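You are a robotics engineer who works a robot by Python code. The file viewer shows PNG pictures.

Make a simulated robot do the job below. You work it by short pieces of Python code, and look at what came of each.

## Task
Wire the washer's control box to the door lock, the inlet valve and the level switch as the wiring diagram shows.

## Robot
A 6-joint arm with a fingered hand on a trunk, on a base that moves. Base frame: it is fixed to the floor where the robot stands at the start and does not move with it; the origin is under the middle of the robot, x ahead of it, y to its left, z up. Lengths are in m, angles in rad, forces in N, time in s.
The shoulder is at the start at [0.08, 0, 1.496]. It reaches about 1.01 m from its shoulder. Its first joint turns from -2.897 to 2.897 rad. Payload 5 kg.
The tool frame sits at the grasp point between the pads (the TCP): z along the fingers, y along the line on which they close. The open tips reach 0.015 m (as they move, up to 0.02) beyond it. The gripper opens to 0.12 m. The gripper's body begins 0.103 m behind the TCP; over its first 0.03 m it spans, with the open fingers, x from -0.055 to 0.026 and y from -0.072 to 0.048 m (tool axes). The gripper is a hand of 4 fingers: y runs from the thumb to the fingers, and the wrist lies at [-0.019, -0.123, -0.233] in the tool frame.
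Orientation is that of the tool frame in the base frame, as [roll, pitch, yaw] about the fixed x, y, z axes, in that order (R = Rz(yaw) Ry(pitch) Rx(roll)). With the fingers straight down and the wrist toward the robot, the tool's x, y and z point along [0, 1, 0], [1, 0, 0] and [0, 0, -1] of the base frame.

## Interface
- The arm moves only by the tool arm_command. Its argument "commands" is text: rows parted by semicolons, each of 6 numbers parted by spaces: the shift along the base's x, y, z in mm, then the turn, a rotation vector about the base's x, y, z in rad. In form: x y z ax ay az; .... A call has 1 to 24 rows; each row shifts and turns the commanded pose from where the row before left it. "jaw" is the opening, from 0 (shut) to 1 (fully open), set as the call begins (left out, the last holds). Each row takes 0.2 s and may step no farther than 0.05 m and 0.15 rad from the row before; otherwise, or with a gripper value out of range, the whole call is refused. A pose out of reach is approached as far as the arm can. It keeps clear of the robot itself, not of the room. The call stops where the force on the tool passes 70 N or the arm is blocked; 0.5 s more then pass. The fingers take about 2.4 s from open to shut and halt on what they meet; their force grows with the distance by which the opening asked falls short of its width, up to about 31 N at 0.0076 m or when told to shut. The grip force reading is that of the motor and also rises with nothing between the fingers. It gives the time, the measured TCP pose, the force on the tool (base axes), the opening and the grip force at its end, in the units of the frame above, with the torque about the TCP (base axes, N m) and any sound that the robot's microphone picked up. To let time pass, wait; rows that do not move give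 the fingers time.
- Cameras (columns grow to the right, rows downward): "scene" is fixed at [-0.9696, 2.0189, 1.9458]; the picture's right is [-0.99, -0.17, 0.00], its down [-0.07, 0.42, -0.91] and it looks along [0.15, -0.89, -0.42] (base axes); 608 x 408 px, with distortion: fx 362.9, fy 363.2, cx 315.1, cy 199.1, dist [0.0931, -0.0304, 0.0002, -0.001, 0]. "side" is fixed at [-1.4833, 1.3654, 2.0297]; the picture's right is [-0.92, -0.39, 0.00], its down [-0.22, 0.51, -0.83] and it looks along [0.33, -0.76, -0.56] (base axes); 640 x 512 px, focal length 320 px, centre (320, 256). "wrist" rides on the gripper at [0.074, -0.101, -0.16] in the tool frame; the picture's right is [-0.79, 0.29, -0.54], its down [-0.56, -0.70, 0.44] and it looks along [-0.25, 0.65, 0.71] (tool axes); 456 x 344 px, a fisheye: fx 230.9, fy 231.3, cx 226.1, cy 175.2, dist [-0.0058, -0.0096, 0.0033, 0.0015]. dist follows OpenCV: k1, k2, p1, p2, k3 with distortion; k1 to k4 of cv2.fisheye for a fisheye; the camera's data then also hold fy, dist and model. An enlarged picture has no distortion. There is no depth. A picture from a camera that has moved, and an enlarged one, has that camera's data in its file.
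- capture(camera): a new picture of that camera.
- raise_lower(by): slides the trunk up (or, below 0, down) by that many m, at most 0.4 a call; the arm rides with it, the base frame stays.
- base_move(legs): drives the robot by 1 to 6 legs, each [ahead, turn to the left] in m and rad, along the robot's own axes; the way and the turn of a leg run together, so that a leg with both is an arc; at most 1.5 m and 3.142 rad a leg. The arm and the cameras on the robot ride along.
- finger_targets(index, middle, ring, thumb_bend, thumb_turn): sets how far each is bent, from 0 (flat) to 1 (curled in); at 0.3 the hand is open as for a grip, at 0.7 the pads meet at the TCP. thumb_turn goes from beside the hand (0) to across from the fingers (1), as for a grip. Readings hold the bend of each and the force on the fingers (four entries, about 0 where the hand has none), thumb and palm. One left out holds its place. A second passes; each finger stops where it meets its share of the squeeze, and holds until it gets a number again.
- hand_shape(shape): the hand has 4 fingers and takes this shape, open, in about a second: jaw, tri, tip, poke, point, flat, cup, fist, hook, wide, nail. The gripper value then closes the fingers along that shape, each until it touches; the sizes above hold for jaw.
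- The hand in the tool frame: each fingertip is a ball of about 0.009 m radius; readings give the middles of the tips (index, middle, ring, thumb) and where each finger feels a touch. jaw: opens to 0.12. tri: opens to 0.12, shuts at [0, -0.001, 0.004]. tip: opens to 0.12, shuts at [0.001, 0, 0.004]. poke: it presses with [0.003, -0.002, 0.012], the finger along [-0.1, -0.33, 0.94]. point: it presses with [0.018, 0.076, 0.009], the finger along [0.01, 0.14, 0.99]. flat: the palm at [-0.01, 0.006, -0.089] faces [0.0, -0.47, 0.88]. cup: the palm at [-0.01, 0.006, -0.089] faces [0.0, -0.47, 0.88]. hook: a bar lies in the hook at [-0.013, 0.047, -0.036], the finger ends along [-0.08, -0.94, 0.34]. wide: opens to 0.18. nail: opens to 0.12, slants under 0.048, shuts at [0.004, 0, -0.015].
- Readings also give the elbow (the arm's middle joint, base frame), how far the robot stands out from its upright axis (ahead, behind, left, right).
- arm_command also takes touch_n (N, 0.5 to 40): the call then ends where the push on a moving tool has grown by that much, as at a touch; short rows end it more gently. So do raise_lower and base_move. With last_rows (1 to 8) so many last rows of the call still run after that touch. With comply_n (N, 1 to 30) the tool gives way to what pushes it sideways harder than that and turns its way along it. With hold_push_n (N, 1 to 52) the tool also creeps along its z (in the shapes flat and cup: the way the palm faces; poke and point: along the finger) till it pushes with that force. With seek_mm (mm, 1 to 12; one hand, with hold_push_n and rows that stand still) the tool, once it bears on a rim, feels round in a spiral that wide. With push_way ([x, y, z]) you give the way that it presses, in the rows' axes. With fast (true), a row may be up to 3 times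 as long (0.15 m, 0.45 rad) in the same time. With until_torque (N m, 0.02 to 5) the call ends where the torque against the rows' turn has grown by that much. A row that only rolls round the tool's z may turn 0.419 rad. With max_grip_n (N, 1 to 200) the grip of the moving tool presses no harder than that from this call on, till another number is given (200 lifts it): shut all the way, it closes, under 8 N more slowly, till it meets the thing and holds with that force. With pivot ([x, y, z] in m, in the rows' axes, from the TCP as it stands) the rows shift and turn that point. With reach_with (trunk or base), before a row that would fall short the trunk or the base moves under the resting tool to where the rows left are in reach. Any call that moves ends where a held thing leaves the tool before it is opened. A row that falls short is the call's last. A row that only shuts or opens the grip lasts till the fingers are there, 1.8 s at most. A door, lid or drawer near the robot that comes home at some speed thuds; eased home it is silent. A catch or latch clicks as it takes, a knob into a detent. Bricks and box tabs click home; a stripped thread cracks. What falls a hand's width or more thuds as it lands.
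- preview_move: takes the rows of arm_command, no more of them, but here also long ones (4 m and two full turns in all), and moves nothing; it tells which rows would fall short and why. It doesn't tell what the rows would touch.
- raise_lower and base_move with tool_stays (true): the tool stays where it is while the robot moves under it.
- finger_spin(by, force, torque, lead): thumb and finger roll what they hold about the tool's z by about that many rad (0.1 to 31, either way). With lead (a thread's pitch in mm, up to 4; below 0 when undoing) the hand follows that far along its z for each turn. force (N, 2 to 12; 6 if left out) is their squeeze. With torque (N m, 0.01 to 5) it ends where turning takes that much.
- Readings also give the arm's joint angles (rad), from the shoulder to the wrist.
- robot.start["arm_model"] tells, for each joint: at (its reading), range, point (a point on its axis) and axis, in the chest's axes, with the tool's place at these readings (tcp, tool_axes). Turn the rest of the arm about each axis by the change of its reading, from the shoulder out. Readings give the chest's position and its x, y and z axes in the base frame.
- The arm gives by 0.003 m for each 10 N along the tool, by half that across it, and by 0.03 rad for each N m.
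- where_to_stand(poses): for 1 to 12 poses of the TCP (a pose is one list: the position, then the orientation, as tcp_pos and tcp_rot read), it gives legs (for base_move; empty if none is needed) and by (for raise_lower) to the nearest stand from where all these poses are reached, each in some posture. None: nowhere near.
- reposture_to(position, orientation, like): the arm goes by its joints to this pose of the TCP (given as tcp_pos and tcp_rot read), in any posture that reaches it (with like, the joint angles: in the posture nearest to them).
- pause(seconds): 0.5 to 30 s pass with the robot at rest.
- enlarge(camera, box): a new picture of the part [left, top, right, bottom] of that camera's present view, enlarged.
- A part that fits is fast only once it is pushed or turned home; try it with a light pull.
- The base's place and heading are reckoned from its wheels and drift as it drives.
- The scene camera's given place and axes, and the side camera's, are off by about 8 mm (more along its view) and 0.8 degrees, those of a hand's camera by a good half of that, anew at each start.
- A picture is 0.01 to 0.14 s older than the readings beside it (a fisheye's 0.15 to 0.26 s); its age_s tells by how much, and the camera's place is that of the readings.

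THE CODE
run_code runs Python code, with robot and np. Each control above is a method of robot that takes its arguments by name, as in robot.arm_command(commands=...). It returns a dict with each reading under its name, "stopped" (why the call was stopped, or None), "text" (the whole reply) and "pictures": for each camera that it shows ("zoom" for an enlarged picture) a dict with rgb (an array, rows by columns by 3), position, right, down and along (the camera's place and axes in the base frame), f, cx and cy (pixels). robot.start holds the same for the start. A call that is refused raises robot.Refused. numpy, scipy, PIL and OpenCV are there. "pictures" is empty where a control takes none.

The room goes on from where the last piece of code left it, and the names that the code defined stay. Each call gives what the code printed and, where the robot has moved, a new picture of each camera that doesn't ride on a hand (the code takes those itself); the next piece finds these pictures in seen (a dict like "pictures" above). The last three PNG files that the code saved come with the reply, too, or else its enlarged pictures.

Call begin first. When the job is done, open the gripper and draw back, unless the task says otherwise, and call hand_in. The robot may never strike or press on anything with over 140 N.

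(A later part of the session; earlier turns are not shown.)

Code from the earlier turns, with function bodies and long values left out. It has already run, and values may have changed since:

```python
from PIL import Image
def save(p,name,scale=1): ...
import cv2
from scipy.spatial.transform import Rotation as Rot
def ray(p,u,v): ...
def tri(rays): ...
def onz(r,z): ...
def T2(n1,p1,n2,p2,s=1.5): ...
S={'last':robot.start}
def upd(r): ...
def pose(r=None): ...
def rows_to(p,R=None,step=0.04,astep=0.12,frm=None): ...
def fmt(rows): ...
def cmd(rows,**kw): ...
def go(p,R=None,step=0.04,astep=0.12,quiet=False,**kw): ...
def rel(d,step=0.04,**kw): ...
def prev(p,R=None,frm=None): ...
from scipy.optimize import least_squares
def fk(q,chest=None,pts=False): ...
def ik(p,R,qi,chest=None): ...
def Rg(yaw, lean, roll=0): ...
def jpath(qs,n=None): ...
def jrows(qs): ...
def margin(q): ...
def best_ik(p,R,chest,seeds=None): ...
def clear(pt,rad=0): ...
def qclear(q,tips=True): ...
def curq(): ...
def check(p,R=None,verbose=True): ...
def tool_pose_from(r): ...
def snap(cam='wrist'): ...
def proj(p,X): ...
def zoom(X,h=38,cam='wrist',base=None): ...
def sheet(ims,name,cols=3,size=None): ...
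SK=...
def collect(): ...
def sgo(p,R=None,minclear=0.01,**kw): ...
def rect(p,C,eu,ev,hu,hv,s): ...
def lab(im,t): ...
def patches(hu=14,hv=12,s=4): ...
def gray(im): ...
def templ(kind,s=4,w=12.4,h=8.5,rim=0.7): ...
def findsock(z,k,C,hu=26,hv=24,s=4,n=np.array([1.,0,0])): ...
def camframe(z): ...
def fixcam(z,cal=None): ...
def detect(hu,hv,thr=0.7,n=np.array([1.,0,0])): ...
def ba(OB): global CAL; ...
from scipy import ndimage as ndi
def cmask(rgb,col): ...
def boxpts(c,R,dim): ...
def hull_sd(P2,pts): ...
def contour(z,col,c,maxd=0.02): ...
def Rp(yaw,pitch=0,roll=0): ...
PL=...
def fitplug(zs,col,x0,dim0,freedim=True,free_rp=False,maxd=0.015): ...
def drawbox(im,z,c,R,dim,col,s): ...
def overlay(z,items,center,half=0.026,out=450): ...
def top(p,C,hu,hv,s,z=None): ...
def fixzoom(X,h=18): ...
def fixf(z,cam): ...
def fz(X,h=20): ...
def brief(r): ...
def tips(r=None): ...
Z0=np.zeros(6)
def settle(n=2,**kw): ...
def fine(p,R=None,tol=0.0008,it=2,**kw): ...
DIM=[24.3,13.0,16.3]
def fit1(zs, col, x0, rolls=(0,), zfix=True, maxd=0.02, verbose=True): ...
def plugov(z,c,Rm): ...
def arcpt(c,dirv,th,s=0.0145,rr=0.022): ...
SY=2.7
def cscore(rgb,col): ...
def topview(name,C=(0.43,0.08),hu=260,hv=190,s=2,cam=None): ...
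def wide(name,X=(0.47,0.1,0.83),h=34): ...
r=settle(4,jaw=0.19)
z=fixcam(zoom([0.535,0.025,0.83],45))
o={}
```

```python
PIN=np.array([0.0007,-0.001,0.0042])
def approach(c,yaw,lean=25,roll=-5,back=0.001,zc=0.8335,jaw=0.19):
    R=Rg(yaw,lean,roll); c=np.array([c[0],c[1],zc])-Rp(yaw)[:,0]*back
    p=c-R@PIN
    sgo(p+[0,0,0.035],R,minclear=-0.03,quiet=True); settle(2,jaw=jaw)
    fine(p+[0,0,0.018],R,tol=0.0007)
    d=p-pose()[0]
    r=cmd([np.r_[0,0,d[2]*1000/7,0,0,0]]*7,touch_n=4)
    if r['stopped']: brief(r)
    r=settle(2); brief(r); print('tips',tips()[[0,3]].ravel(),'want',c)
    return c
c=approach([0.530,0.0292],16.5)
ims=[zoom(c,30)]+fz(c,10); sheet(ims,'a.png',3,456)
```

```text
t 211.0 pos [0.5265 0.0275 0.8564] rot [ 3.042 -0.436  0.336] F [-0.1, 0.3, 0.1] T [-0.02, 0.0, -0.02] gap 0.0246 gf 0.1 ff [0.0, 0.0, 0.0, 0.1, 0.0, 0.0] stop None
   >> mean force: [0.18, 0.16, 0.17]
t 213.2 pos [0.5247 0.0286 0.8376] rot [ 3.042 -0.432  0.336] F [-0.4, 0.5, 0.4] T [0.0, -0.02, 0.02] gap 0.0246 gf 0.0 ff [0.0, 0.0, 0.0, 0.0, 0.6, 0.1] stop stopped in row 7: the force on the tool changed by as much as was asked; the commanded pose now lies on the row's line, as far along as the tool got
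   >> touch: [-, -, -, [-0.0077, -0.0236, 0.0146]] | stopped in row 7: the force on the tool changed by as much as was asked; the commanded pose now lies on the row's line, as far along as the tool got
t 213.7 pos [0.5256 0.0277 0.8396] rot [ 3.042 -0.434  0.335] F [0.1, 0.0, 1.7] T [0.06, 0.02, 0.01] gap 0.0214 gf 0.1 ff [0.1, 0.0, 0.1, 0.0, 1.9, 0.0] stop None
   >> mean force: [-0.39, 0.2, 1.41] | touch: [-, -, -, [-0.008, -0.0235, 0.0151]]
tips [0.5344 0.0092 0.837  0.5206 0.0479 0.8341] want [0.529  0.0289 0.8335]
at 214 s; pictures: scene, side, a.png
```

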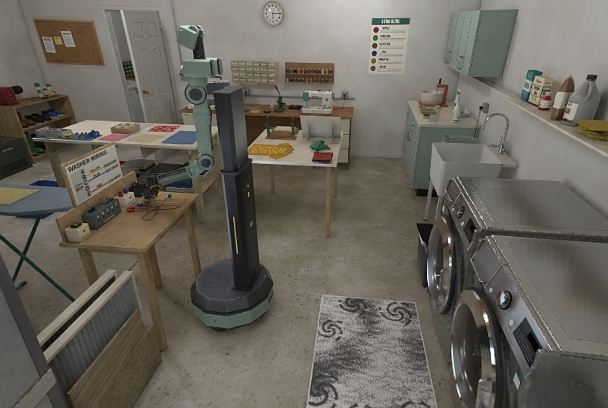

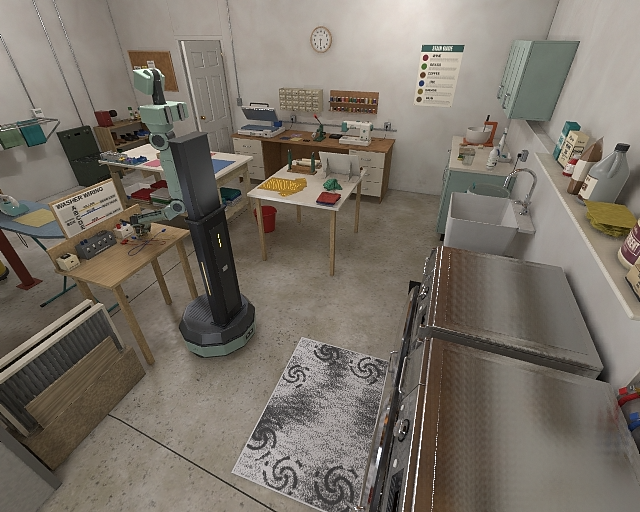

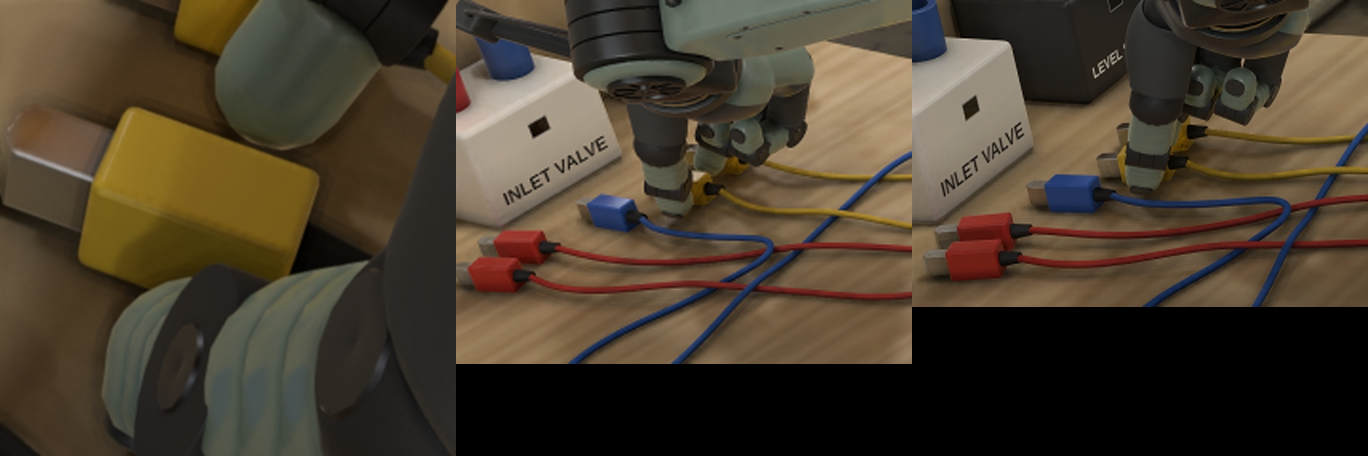

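```python
p,R=pose(); h=Rp(16.5)[:,0]
r=cmd([np.r_[0.8,0.3,0,h*np.radians(2)],Z0,Z0]); brief(r); print(tips()[[0,3]])
r=settle(4,jaw=0,max_grip_n=25); brief(r); r=upd(robot.pause(seconds=1)); brief(r); print(r['fingertips'],r['bend'],tips()[[0,3]])
ims=[zoom(c,30)]
r=rel([-0.003,0,0.03],step=0.006); r=upd(robot.pause(seconds=1)); print(r['fingertips'])
cc=tips()[[0,3]].mean(0)
ims+=[zoom(cc,30)]+fz(cc,10); sheet(ims,'a.png',2,456)
```

```text
t 214.4 pos [0.5262 0.0292 0.8365] rot [ 3.078 -0.437  0.32 ] F [1.1, 0.1, -0.6] T [0.01, 0.02, 0.02] gap 0.0219 gf 0.0 ff [0.0, 0.0, 0.0, 0.0, 0.0, 0.1] stop None
   >> mean force: [-0.12, 0.47, -0.27]
[[0.5349 0.0108 0.8332]
 [0.5214 0.0508 0.8316]]
t 216.1 pos [0.5263 0.0292 0.8366] rot [ 3.077 -0.439  0.32 ] F [-0.6, -0.2, -0.7] T [0.01, 0.01, 0.02] gap 0.0113 gf 25.2 ff [22.7, 0.1, 0.0, 0.0, 22.7, 0.1] stop None
   >> mean force: [-0.29, 0.09, 0.02] | touch: [[0.0021, 0.0083, 0.0047], -, -, [0.0004, -0.0057, 0.0032]]
t 217.1 pos [0.5263 0.0292 0.8366] rot [ 3.077 -0.439  0.32 ] F [0.3, -0.5, 0.1] T [-0.02, -0.01, 0.02] gap 0.0113 gf 24.9 ff [22.6, 0.0, 0.1, 0.0, 22.6, 0.0] stop None
   >> mean force: [0.2, 0.15, -0.14] | touch: [[0.0019, 0.0074, 0.0045], -, -, [-0.0004, -0.0062, 0.0019]]
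[[0.0016, 0.0136, 0.0045], [-0.0107, -0.0036, -0.0691], [-0.0326, -0.0044, -0.0768], [-0.0006, -0.0131, 0.0027]] [0.67, 1.0, 1.0, 0.67, 1.0] [[0.5335 0.017  0.834 ]
 [0.5232 0.0417 0.8331]]
t 218.7 pos [0.5231 0.0272 0.868 ] rot [ 3.078 -0.437  0.32 ] F [1.0, -0.8, 0.6] T [-0.01, -0.05, 0.02] gap 0.0113 gf 25.1 ff [22.8, 0.0, 0.0, 0.1, 22.7, 0.0] stop None
   >> touch: [[0.0022, 0.0076, 0.0045], -, -, [-0.0005, -0.0053, 0.0029]]
[[0.0016, 0.0136, 0.0045], [-0.0107, -0.0036, -0.0691], [-0.0326, -0.0044, -0.0768], [-0.0006, -0.0131, 0.0027]]
at 220 s; pictures: scene, side, a.png
```

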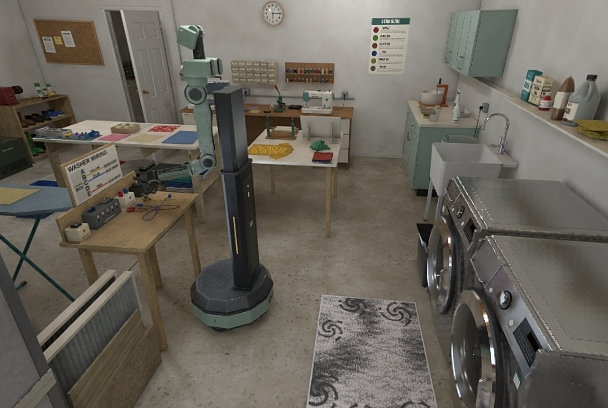

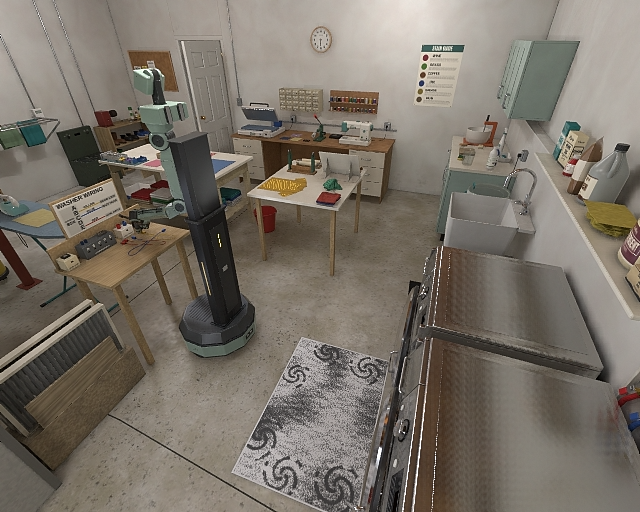

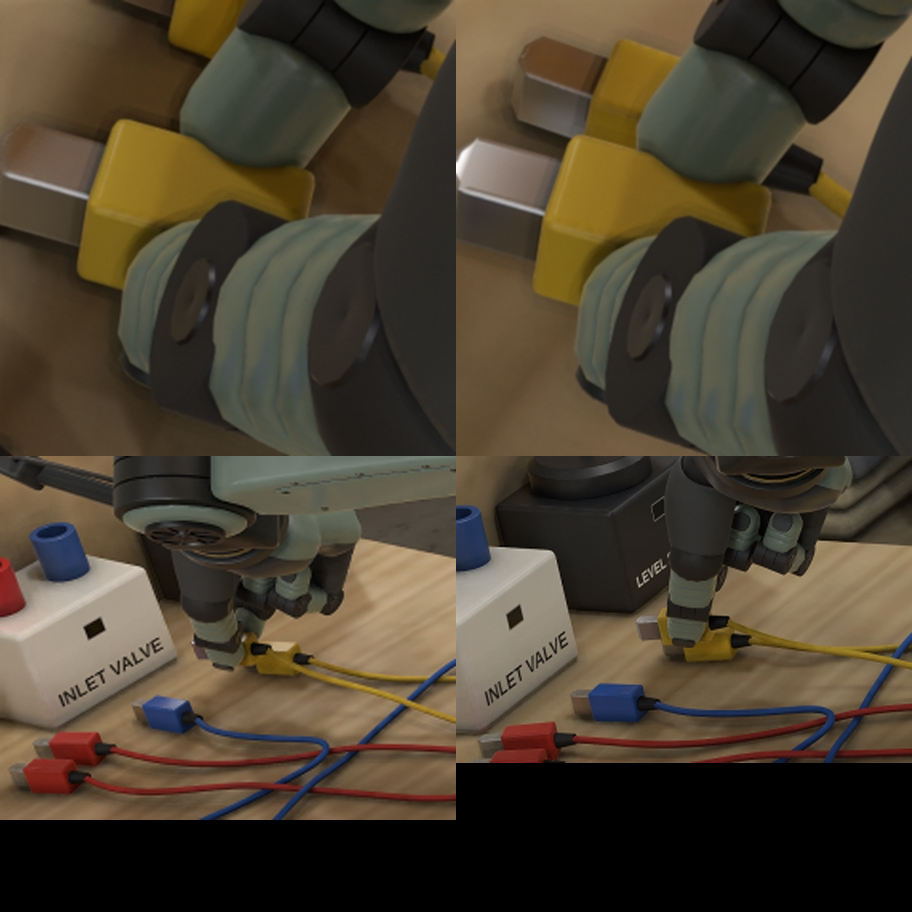

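```python
for p,R in [([0.49,0.05,0.91],Rg(20,25,0)),([0.47,0.17,0.93],Rg(30,25,10)),([0.47,0.28,0.92],Rg(30,25,30))]:
    sgo(p,R,minclear=-0.01,step=0.02,astep=0.08)
wide('a.png',(0.44,0.12,0.84),42)
```

```text
t 220.8 pos [0.4897 0.05   0.9101] rot [-3.138 -0.431  0.35 ] F [0.5, -1.0, -0.4] T [0.04, -0.01, -0.01] gap 0.0113 gf 25.1 ff [22.6, 0.1, 0.0, 0.0, 22.6, 0.0] stop None
   >> touch: [[0.0019, 0.0072, 0.0039], -, -, [-0.0002, -0.0058, 0.0032]]
t 222.8 pos [0.4702 0.1703 0.9283] rot [-2.946 -0.43   0.442] F [0.4, -0.1, 0.0] T [-0.01, 0.02, -0.03] gap 0.0119 gf 24.5 ff [22.7, 0.0, 0.1, 0.1, 22.6, 0.0] stop None
   >> touch: [[0.0023, 0.0079, 0.0041], -, -, [-0.0003, -0.0053, 0.0025]]
t 224.5 pos [0.4706 0.2809 0.92  ] rot [-2.578 -0.37   0.298] F [0.5, -0.1, 0.8] T [0.05, -0.02, -0.01] gap 0.0119 gf 25.0 ff [22.7, 0.1, 0.1, 0.1, 22.7, 0.0] stop None
   >> touch: [[0.0021, 0.0089, 0.0045], -, -, [-0.0007, -0.006, 0.0033]]
at 225 s; pictures: scene, side, a.png
```

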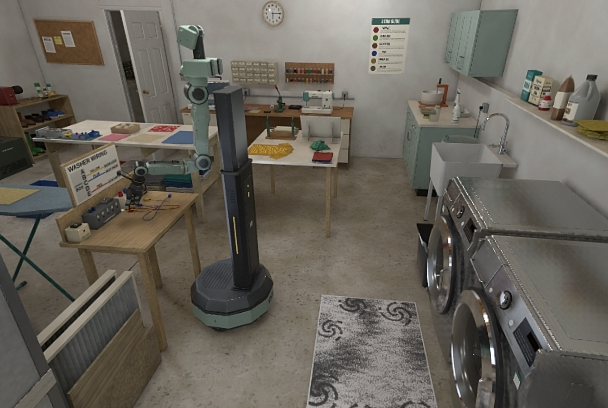

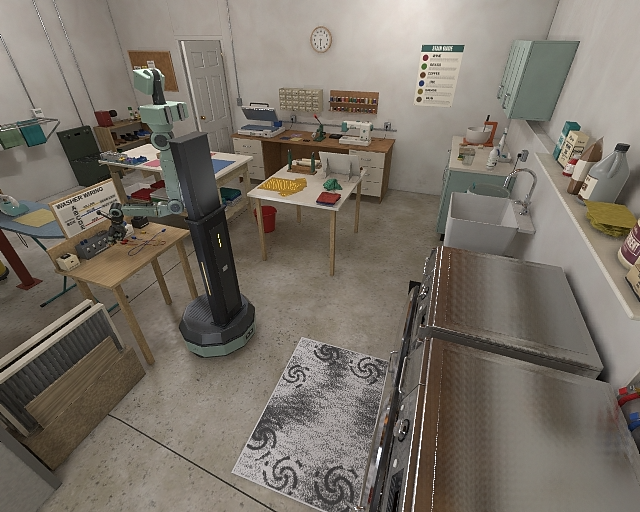

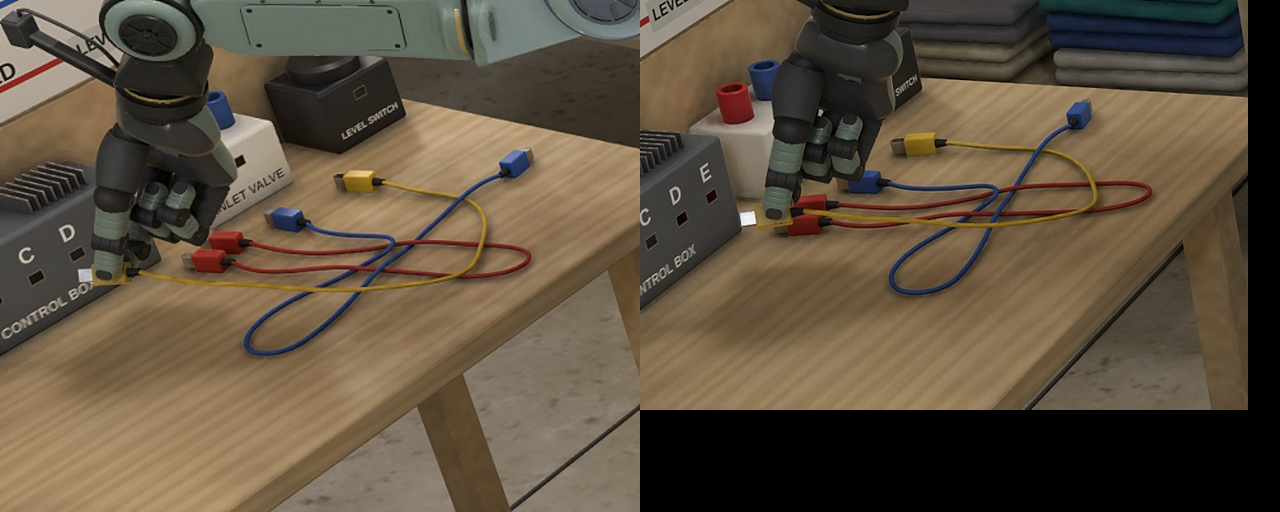

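```python
Rt=Rot.from_euler('xyz',[3.077,-0.439,0.32]).as_matrix()
G={'R':Rt.T@Rp(16.5),'t':Rt.T@(np.array([0.530,0.0292,0.8312])-[0.5263,0.0292,0.8366])}
print(G)
NV=Rp(SY)[:,0]; LV=Rp(SY)[:,1]; UP=np.array([0,0,1.])
TIPL=0.0255
def tool_for(cp,Rpl):
    R=Rpl@G['R'].T; return np.array(cp)-R@G['t'],R
def plugpose():
    p,R=pose(); return p+R@G['t'],R@G['R']
RS=Rp(SY,0,90)
sgo([0.49,0.31,0.915],Rg(15,25,60),minclear=-0.01,step=0.02,astep=0.08)
p,R=tool_for(SK['B']-NV*(TIPL+0.04)+UP*0.025,RS); sgo(p,R,minclear=-0.03,step=0.02,astep=0.08)
p,R=tool_for(SK['B']-NV*(TIPL+0.02)+UP*0.012,RS); fine(p,R)
cp,Rpl=plugpose()
zw=fixcam(zoom(cp+NV*0.022,38)); fs=fz(cp+NV*0.015,9)
sheet([zw]+fs+[plugov(z,cp,Rpl) for z in [zw]+fs],'a.png',3,456); wide('b.png',(0.46,0.18,0.84),42)
```

```text
{'R': array([[ 0.9047,  0.029 ,  0.425 ],
       [ 0.0045, -0.9983,  0.0584],
       [ 0.426 , -0.0509, -0.9033]]), 't': array([0.0009, 0.0007, 0.0064])}
t 226.6 pos [0.4888 0.3086 0.9164] rot [-2.048 -0.213 -0.125] F [0.2, -0.4, -0.3] T [0.01, -0.02, -0.04] gap 0.0115 gf 25.0 ff [22.3, 0.0, 0.0, 0.0, 22.1, 0.0] stop None
   >> touch: [[0.0017, 0.0078, 0.0044], -, -, [0.0011, -0.0066, 0.0034]]
t 228.6 pos [0.5324 0.3101 0.8974] rot [-1.633 -0.027 -0.395] F [0.2, 0.1, 0.8] T [0.05, -0.02, 0.0] gap 0.0115 gf 24.7 ff [23.0, 0.1, 0.0, 0.0, 22.9, 0.1] stop None
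   >> touch: [[0.0021, 0.0078, 0.004], -, -, [0.0003, -0.0058, 0.0026]]
t 231.2 pos [0.5507 0.3119 0.8851] rot [-1.619 -0.029 -0.388] F [-0.6, -0.1, 0.3] T [-0.01, 0.07, 0.01] gap 0.0115 gf 25.0 ff [23.0, 0.1, 0.0, 0.0, 22.8, 0.1] stop None
   >> mean force: [-0.19, -0.1, -0.16] | touch: [[0.0024, 0.0085, 0.0037], -, -, [0.0001, -0.0059, 0.002]]
at 231 s; pictures: scene, side, a.png, b.png
```

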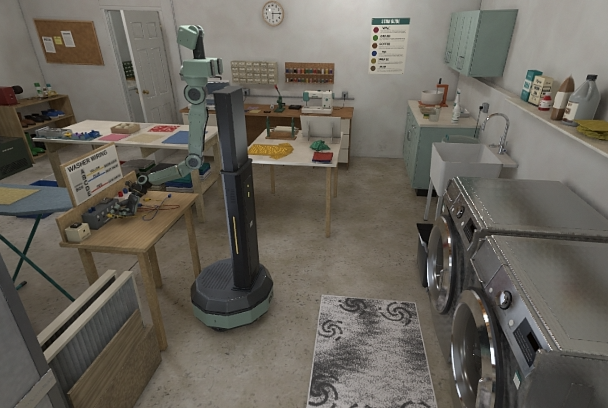

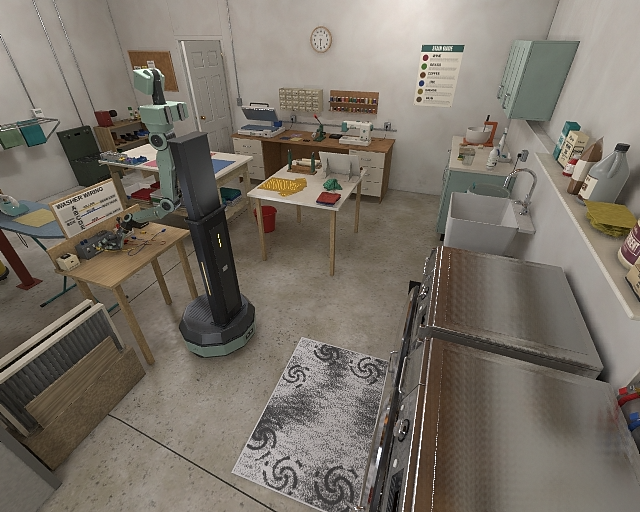

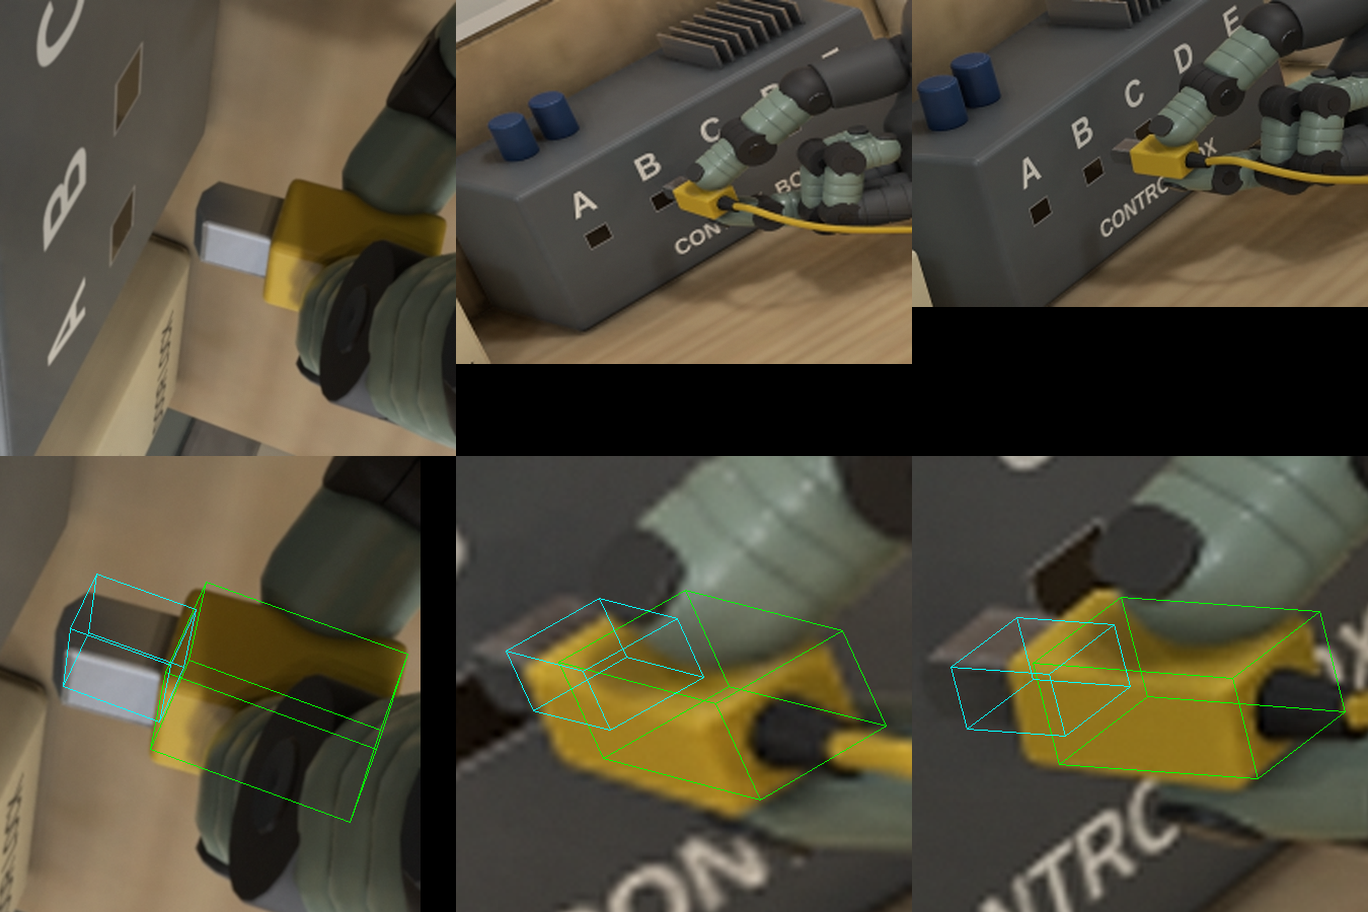

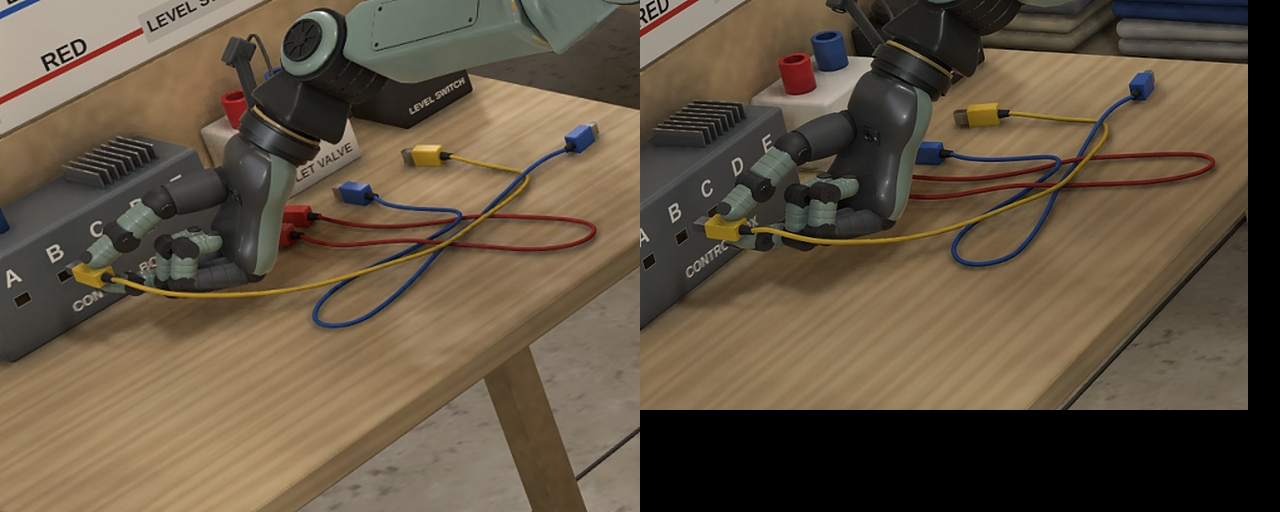

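```python
def align_view(z,keys,hu=16,hv=14,thr=0.72,verbose=True):
    offs=[]
    for k in keys:
        v=SK[k]-z['position']; v/=np.linalg.norm(v)
        if v@NV<0.06: continue
        X,sc,im=findsock(z,k,SK[k],hu,hv,n=NV)
        if sc>thr:
            d=X-SK[k]; offs.append((k,sc,d-v*(d@v)))
    if verbose: print('  view',[(k,round(float(s),2),(d*1000).round(1).tolist()) for k,s,d in offs])
    q=dict(z)
    if offs: q['position']=np.array(z['position'])-np.average([d for _,_,d in offs],0,[ (s-0.6)**2 for _,s,_ in offs])
    q['nal']=len(offs)
    return q
def contour2(z,col,c,Rm,pad=0.004):
    sc=z['f']/np.dot(np.array(c)-z['position'],z['along'])
    up=3 if sc<4000 else 1
    s=cscore(z['rgb'],col)
    s=cv2.resize(s,None,fx=up,fy=up,interpolation=cv2.INTER_CUBIC)
    P2=proj(z,boxpts(c,Rm,np.array(DIM)/1000+2*pad))*up
    roi=np.zeros(s.shape,np.uint8); cv2.fillConvexPoly(roi,cv2.convexHull(P2.astype(np.int32)),1)
    m=ndi.binary_opening((s>0)&(roi>0),iterations=2); L,n=ndi.label(m)
    if n==0: return None
    mm=L==1+np.argmax(ndi.sum(m,L,range(1,n+1)))
    cc=max(cv2.findContours(mm.astype(np.uint8),cv2.RETR_EXTERNAL,cv2.CHAIN_APPROX_NONE)[0],key=len)[:,0]
    # keep only the parts of the outline that lie on its convex hull
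    H=cv2.convexHull(cc)[:,0].astype(float); d=hull_sd(H,cc.astype(float))/up/sc
    cc=cc[d>-0.0005]; cc=(cc+0.5)/up
    return cc[::max(1,len(cc)//100)],sc
def fit6(zs,col,c0,R0,w=None,prior=(0.004,8)):
    obs=[(z,contour2(z,col,c0,R0)) for z in zs]; w=w or [1]*len(zs)
    def un(x): return c0+x[:3]/1000,Rot.from_rotvec(np.radians(x[3:6])).as_matrix()@R0
    def f(x):
        c,Rm=un(x); B=boxpts(c,Rm,np.array(DIM)/1000+x[6]/1000)
        res=[wi*hull_sd(proj(z,B),cc[0])/cc[1]*1000 for wi,(z,cc) in zip(w,obs) if cc is not None]
        return np.r_[np.concatenate(res),x[:3]/1000/prior[0]*0.5,x[3:6]/prior[1]*0.5,x[6]*2]
    s=least_squares(f,np.zeros(7),loss='soft_l1',f_scale=0.5); s=least_squares(f,s.x,loss='cauchy',f_scale=0.4)
    return (*un(s.x),s.x,np.median(np.abs(s.fun)))
def report(cp,Rpl,k):
    tip=cp+Rpl[:,0]*TIPL-SK[k]; e=Rot.from_matrix(Rpl@RS.T).as_rotvec()
    print('tip vs socket (along,left,up) mm',(np.array([tip@NV,tip@LV,tip[2]])*1000).round(1),'rot err (roll,pitch-down,yaw-left) deg',np.degrees([e@NV,e@LV,e[2]]).round(1))
def look(k,col,near,name='a.png',update=False):
    cp,Rpl=plugpose()
    zw=fixcam(zoom(cp+NV*0.018,38)); fs=fz(cp+NV*0.012,13)
    zs=[align_view(z,near) for z in [zw]+fs]
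    c,Rm,x,med=fit6(zs,col,cp,Rpl,[1,0.7,0.7]); print('fit delta',x.round(1),'med',round(med,2))
    print('nominal:',end=' '); report(cp,Rpl,k); print('seen:   ',end=' '); report(c,Rm,k)
    ims=[]
    for z in zs:
        ims.append(overlay(z,[(c,Rm,np.array(DIM)/1000,(0,255,0)),(c+Rm@[0.0182,0,0],Rm,[.012,.008,.012],(0,255,255))]+[(SK[j],Rp(SY),[0,.0124,.0085],(255,0,255)) for j in near],c+NV*0.014,half=0.034))
    sheet(zs+ims,name,3,450)
    return c,Rm
c,Rm=look('B','y',['A','B','C'])
```

```text
view [('A', 0.9, [0.1, -1.1, -1.9]), ('B', 0.87, [0.3, -1.4, -1.9])]
  view [('A', 0.89, [-0.1, -0.3, -0.0])]
  view [('A', 0.89, [-0.1, -0.3, 0.4]), ('B', 0.9, [0.0, -0.1, 0.1])]
fit delta [ 0.2  3.4  0.8  1.  -4.6  1.6  0.1] med 0.14
nominal: tip vs socket (along,left,up) mm [-20.4   0.6  13. ] rot err (roll,pitch-down,yaw-left) deg [ 0.1 -0.1  0.2]
seen:    tip vs socket (along,left,up) mm [-20.1   4.7  15.9] rot err (roll,pitch-down,yaw-left) deg [ 0.9 -4.7  1.8]
at 231 s; pictures: a.png
```

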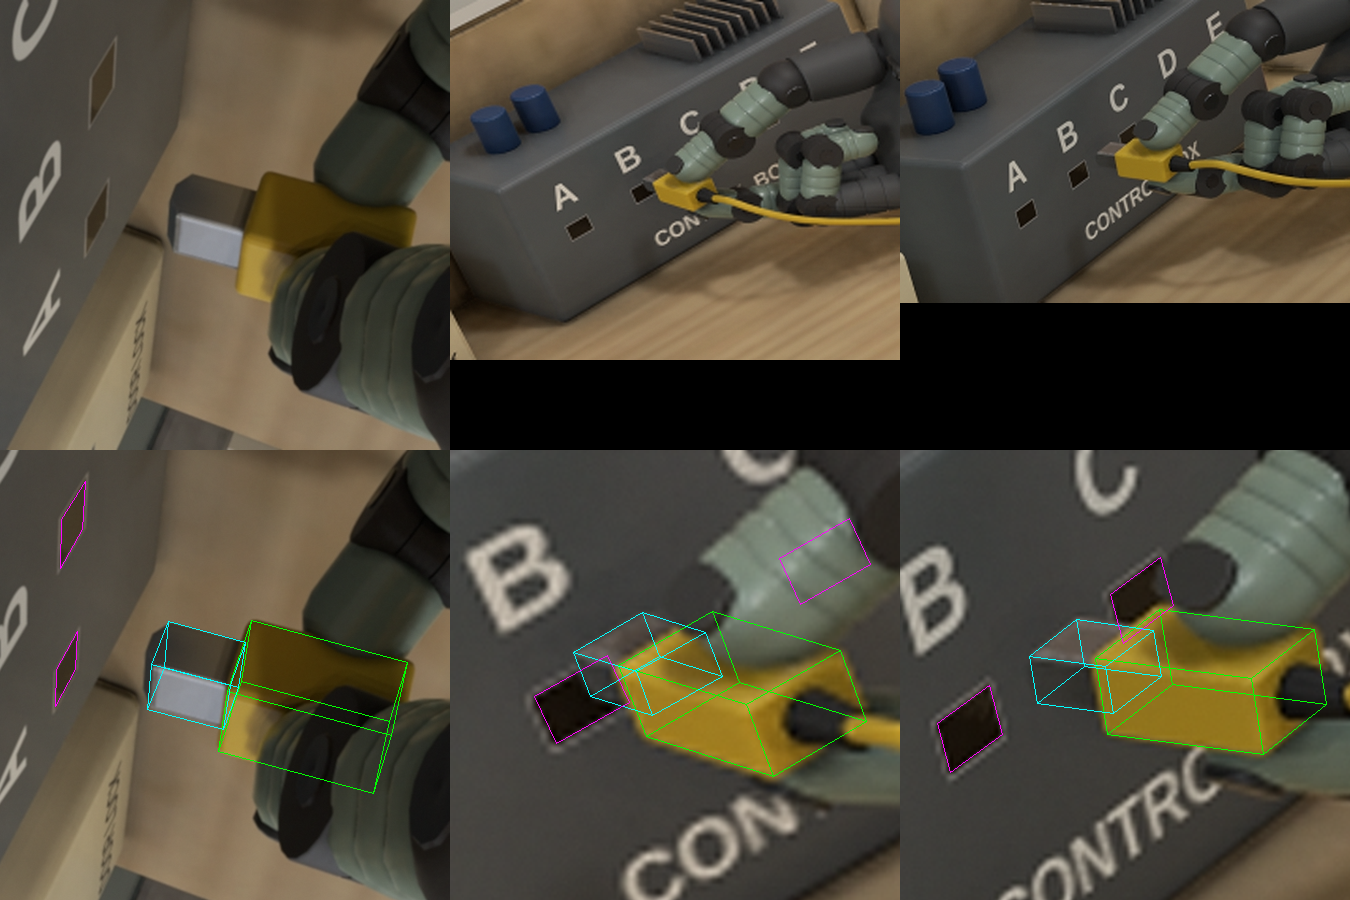

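```python
TIPL=0.0262
def adopt(c,Rm):
    p,R=pose(); G['R']=R.T@Rm; G['t']=R.T@(c-p)
adopt(c,Rm)
p,R=tool_for(SK['B']-NV*(TIPL+0.007)+UP*0.006,RS); go(p,R,step=0.005,astep=0.03)
p,R=tool_for(SK['B']-NV*(TIPL+0.007),RS); r=go(p,R,step=0.002,touch_n=3); r=settle(3); brief(r)
c,Rm=look('B','y',['A','B','C'])
```

```text
t 232.2 pos [0.5635 0.3083 0.8778] rot [-1.669  0.038 -0.428] F [0.0, 0.3, 0.2] T [0.01, -0.03, -0.01] gap 0.0115 gf 25.2 ff [23.0, 0.0, 0.1, 0.0, 22.8, 0.0] stop None
   >> touch: [[0.0016, 0.0085, 0.0043], -, -, [0.0001, -0.0061, 0.0033]]
t 233.5 pos [0.5645 0.3086 0.872 ] rot [-1.67   0.037 -0.418] F [0.1, 0.3, -0.5] T [-0.01, -0.01, 0.02] gap 0.0115 gf 25.6 ff [22.9, 0.0, 0.0, 0.0, 22.8, 0.0] stop None
   >> touch: [[0.0023, 0.0084, 0.0043], -, -, [0.0004, -0.006, 0.0027]]
t 234.2 pos [0.5642 0.3086 0.872 ] rot [-1.67   0.037 -0.418] F [0.9, 0.0, 0.2] T [-0.01, -0.01, -0.01] gap 0.0115 gf 25.5 ff [23.0, 0.1, 0.0, 0.0, 22.8, 0.0] stop None
   >> mean force: [-0.25, 0.15, -0.15] | touch: [[0.0026, 0.0077, 0.0037], -, -, [0.0012, -0.0066, 0.0031]]
  view [('A', 0.77, [-0.5, -0.8, -1.6]), ('B', 0.89, [-0.4, -1.0, -1.7])]
  view [('A', 0.9, [-0.2, -0.2, -0.1])]
  view [('A', 0.89, [-0.1, -0.3, 0.4]), ('B', 0.84, [0.1, -0.1, 0.3])]
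fit delta [-0.7  0.9 -0.4 -1.2  0.3  0.   0.1] med 0.12
nominal: tip vs socket (along,left,up) mm [-5.8 -0.1  0.2] rot err (roll,pitch-down,yaw-left) deg [-0.  -0.1  0.1]
seen:    tip vs socket (along,left,up) mm [-6.4  0.9 -0.3] rot err (roll,pitch-down,yaw-left) deg [-1.3  0.3  0.2]
at 234 s; pictures: scene, side, a.png
```

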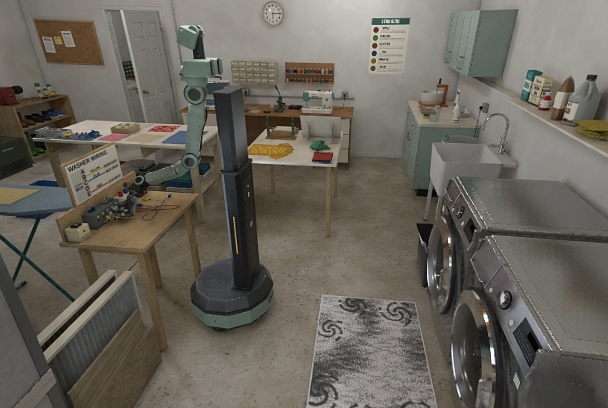

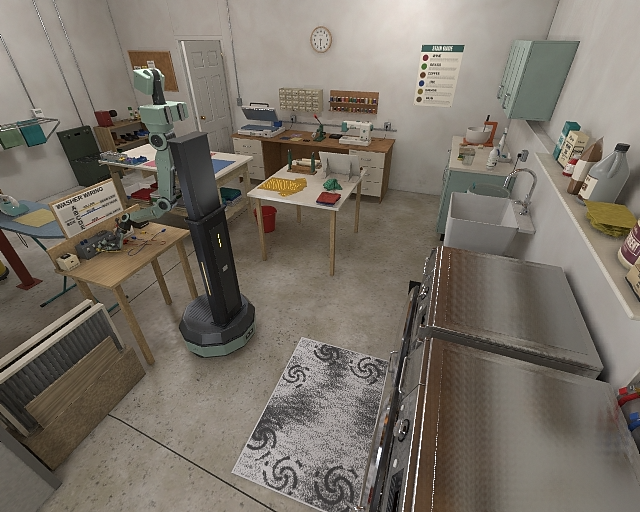

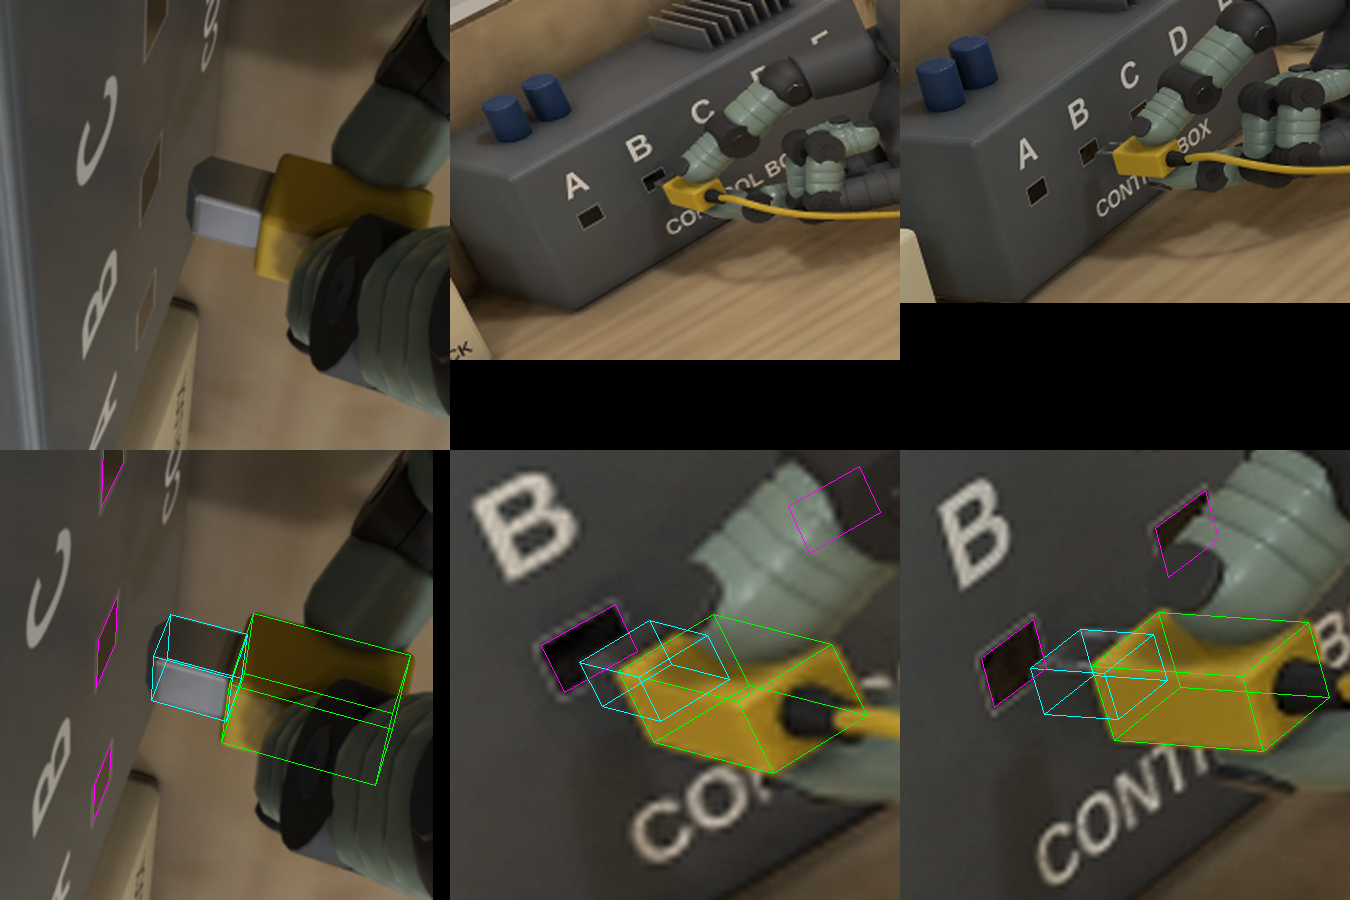

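```python
adopt(c,Rm)
cmd([np.r_[(-LV*0.7+UP*0.3),0,0,0],Z0])
r=cmd([np.r_[NV*1.25,0,0,0]]*16,touch_n=6); brief(r); r=settle(3); brief(r); report(*plugpose(),'B'); print(r['fingertips'])
c,Rm=look('B','y',['A','C'])
```

```text
t 238.1 pos [0.5754 0.3075 0.8709] rot [-1.672  0.042 -0.414] F [-0.8, 0.6, -0.9] T [0.02, 0.0, 0.01] gap 0.0114 gf 25.2 ff [23.0, 0.0, 0.1, 0.0, 22.5, 0.1] stop stopped in row 14: the force on the tool changed by as much as was asked; the commanded pose now lies on the row's line, as far along as the tool got
   >> touch: [[0.0008, 0.0078, 0.0038], -, -, [0.0001, -0.0057, 0.0027]] | stopped in row 14: the force on the tool changed by as much as was asked; the commanded pose now lies on the row's line, as far along as the tool got
t 238.8 pos [0.5763 0.308  0.8715] rot [-1.672  0.042 -0.414] F [-1.7, -0.1, -0.7] T [0.0, 0.01, 0.01] gap 0.0114 gf 25.3 ff [23.6, 0.0, 0.0, 0.0, 22.2, 0.0] stop None
   >> mean force: [-2.46, -0.78, -1.12] | touch: [[0.0023, 0.0076, 0.0041], -, -, [0.0001, -0.0053, 0.0022]]
tip vs socket (along,left,up) mm [ 5.6 -0.2 -1. ] rot err (roll,pitch-down,yaw-left) deg [-1.3  0.6  0.4]
[[0.0016, 0.0136, 0.0045], [-0.0107, -0.0036, -0.0691], [-0.0326, -0.0044, -0.0768], [-0.0014, -0.0123, 0.002]]
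  view [('A', 0.78, [0.2, -1.2, -2.3])]
  view [('A', 0.9, [-0.2, -0.2, -0.1])]
  view [('A', 0.89, [-0.1, -0.4, 0.4])]
fit delta [-1.   0.4 -0.   1.9 -1.2  0.9  0.3] med 0.11
nominal: tip vs socket (along,left,up) mm [ 5.6 -0.2 -1. ] rot err (roll,pitch-down,yaw-left) deg [-1.3  0.6  0.4]
seen:    tip vs socket (along,left,up) mm [ 4.6  0.7 -0.4] rot err (roll,pitch-down,yaw-left) deg [ 0.6 -0.6  1.3]
at 239 s; pictures: scene, side, a.png
```

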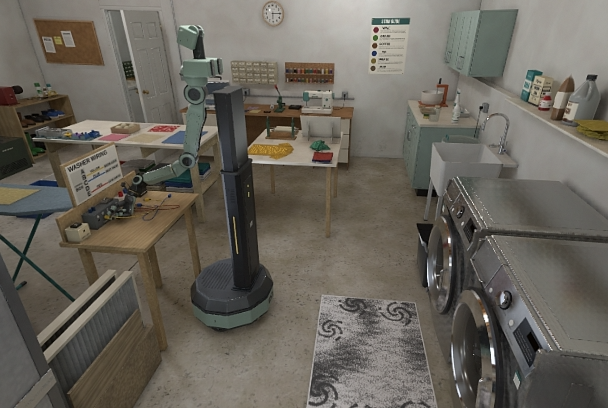

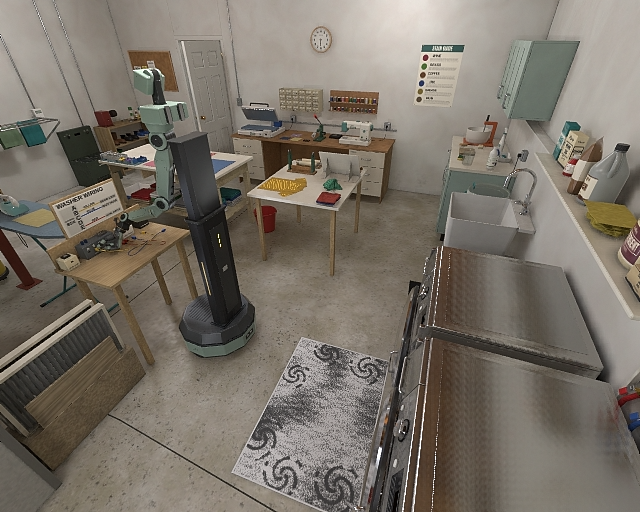

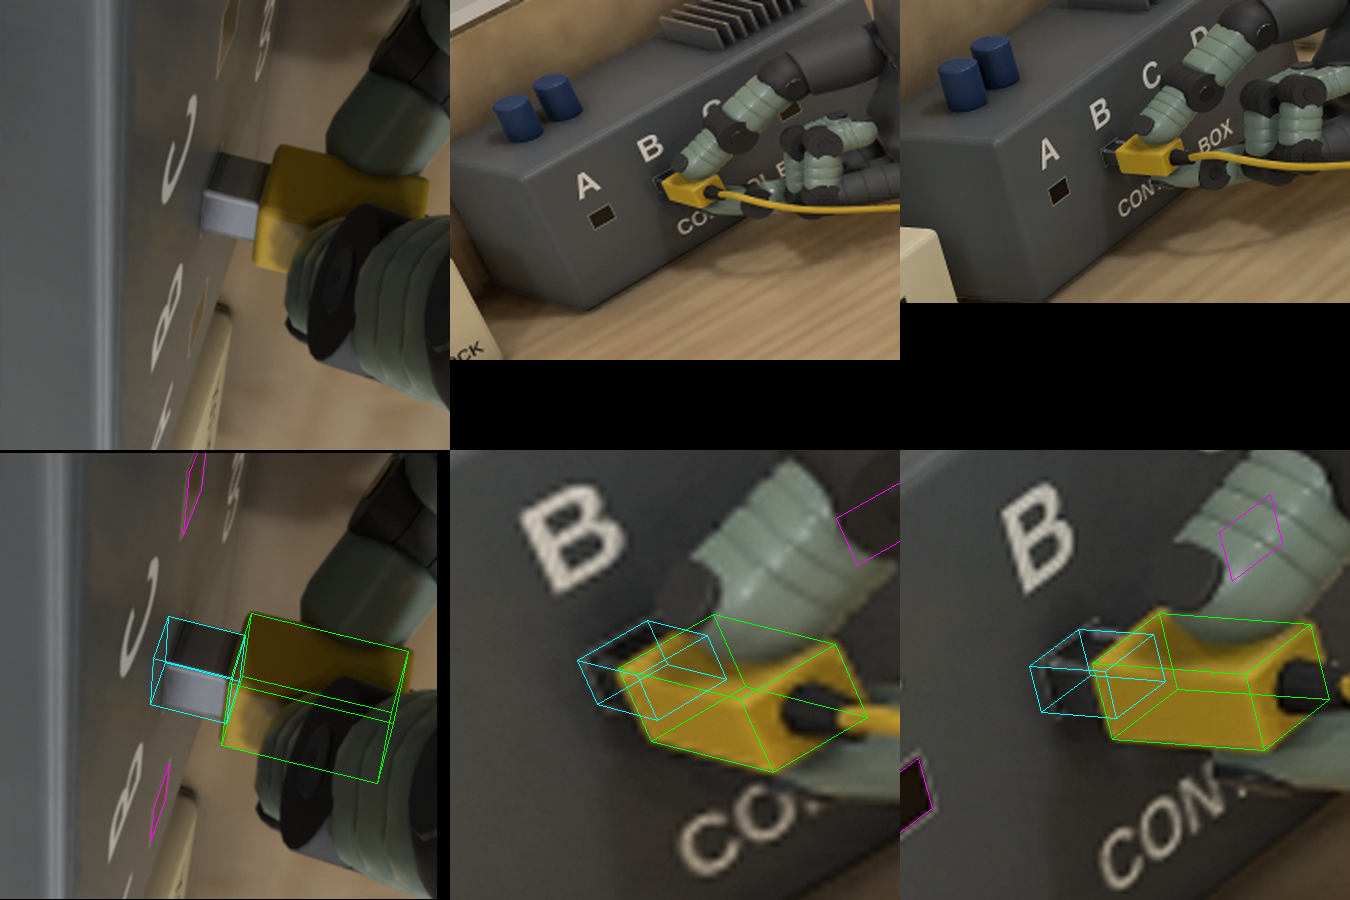

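```python
adopt(c,Rm)
def push(k,n=12,d=1.5,fmax=20):
    for i in range(n):
        r=cmd([np.r_[NV*d,0,0,0],Z0,Z0]); cp,Rpl=plugpose(); F=np.array(r['force'])
        tip=cp+Rpl[:,0]*TIPL-SK[k]
        ex=[l for l in r['text'].split('\n') if l.startswith('mean') or 'sound' in l or 'click' in l]
        print(i,'depth %.1f'%(tip@NV*1000),'F',np.array([F@NV,F@LV,F[2]]).round(1),r['finger forces'],ex,r['fingertips'][0],r['fingertips'][3],r['stopped'])
        if -F@NV>fmax or r['stopped'] or 'click' in r['text']: break
    return r
r=push('B',12,1.5,16)
c,Rm=look('B','y',['A','C'])
```

```text
0 depth 4.7 F [-4.9 -1.  -1.3] [23.5, 0.1, 0.0, 0.0, 22.1, 0.1] ['mean force: [-3.77, -0.74, -1.62]'] [0.0016, 0.0136, 0.0045] [-0.0014, -0.0123, 0.002] None
1 depth 4.1 F [-5.4 -0.6  0.7] [23.2, 0.1, 0.0, 0.0, 23.2, 0.1] ['mean force: [-6.14, -1.24, -0.19]'] [0.0016, 0.0136, 0.0045] [-0.0014, -0.0123, 0.002] None
2 depth 5.7 F [-6.2 -0.  -0.5] [23.2, 0.0, 0.0, 0.0, 23.1, 0.1] ['mean force: [-5.63, -1.08, -0.3]'] [0.0016, 0.0136, 0.0045] [-0.0014, -0.0123, 0.002] None
3 depth 6.8 F [-6.3 -2.1  0. ] [23.0, 0.1, 0.0, 0.0, 23.9, 0.0] ['mean force: [-6.17, -2.28, 0.45]'] [0.0016, 0.0136, 0.0045] [-0.0014, -0.0123, 0.002] None
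4 depth 7.3 F [-10.   -2.8   0.7] [23.2, 0.0, 0.0, 0.0, 24.3, 0.0] ['mean force: [-8.52, -3.24, 0.54]'] [0.0016, 0.0136, 0.0045] [-0.0014, -0.0123, 0.002] None
5 depth 7.6 F [-10.2  -2.8   1.6] [23.0, 0.0, 0.0, 0.0, 24.7, 0.0] ['mean force: [-9.53, -3.09, 1.12]'] [0.0016, 0.0136, 0.0045] [-0.0014, -0.0123, 0.002] None
6 depth 8.1 F [-12.7  -3.9   1.5] [23.3, 0.0, 0.0, 0.0, 25.2, 0.0] ['mean force: [-11.76, -3.76, 1.15]'] [0.0016, 0.0136, 0.0045] [-0.0014, -0.0123, 0.002] None
7 depth 8.6 F [-13.   -3.6   1. ] [23.9, 0.0, 0.0, 0.0, 24.6, 0.1] ['mean force: [-12.59, -4.43, 0.36]'] [0.0016, 0.0136, 0.0045] [-0.0014, -0.0123, 0.002] None
8 depth 9.1 F [-17.   -4.4   2.5] [23.0, 0.1, 0.0, 0.0, 26.0, 0.1] ['mean force: [-15.59, -5.75, 1.65]'] [0.0016, 0.0136, 0.0045] [-0.0023, -0.012, 0.0023] None
  view []
  view [('A', 0.9, [-0.2, -0.2, -0.1])]
  view [('A', 0.89, [-0.1, -0.3, 0.4])]
fit delta [-0.5 -1.  -0.8 10.7 -1.6  1.4  1. ] med 0.21
nominal: tip vs socket (along,left,up) mm [ 9.1  0.2 -1.5] rot err (roll,pitch-down,yaw-left) deg [ 0.7 -0.4  1.7]
seen:    tip vs socket (along,left,up) mm [ 8.5 -0.3 -1.2] rot err (roll,pitch-down,yaw-left) deg [11.4 -2.7  3. ]
at 245 s; pictures: scene, side, a.png
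```

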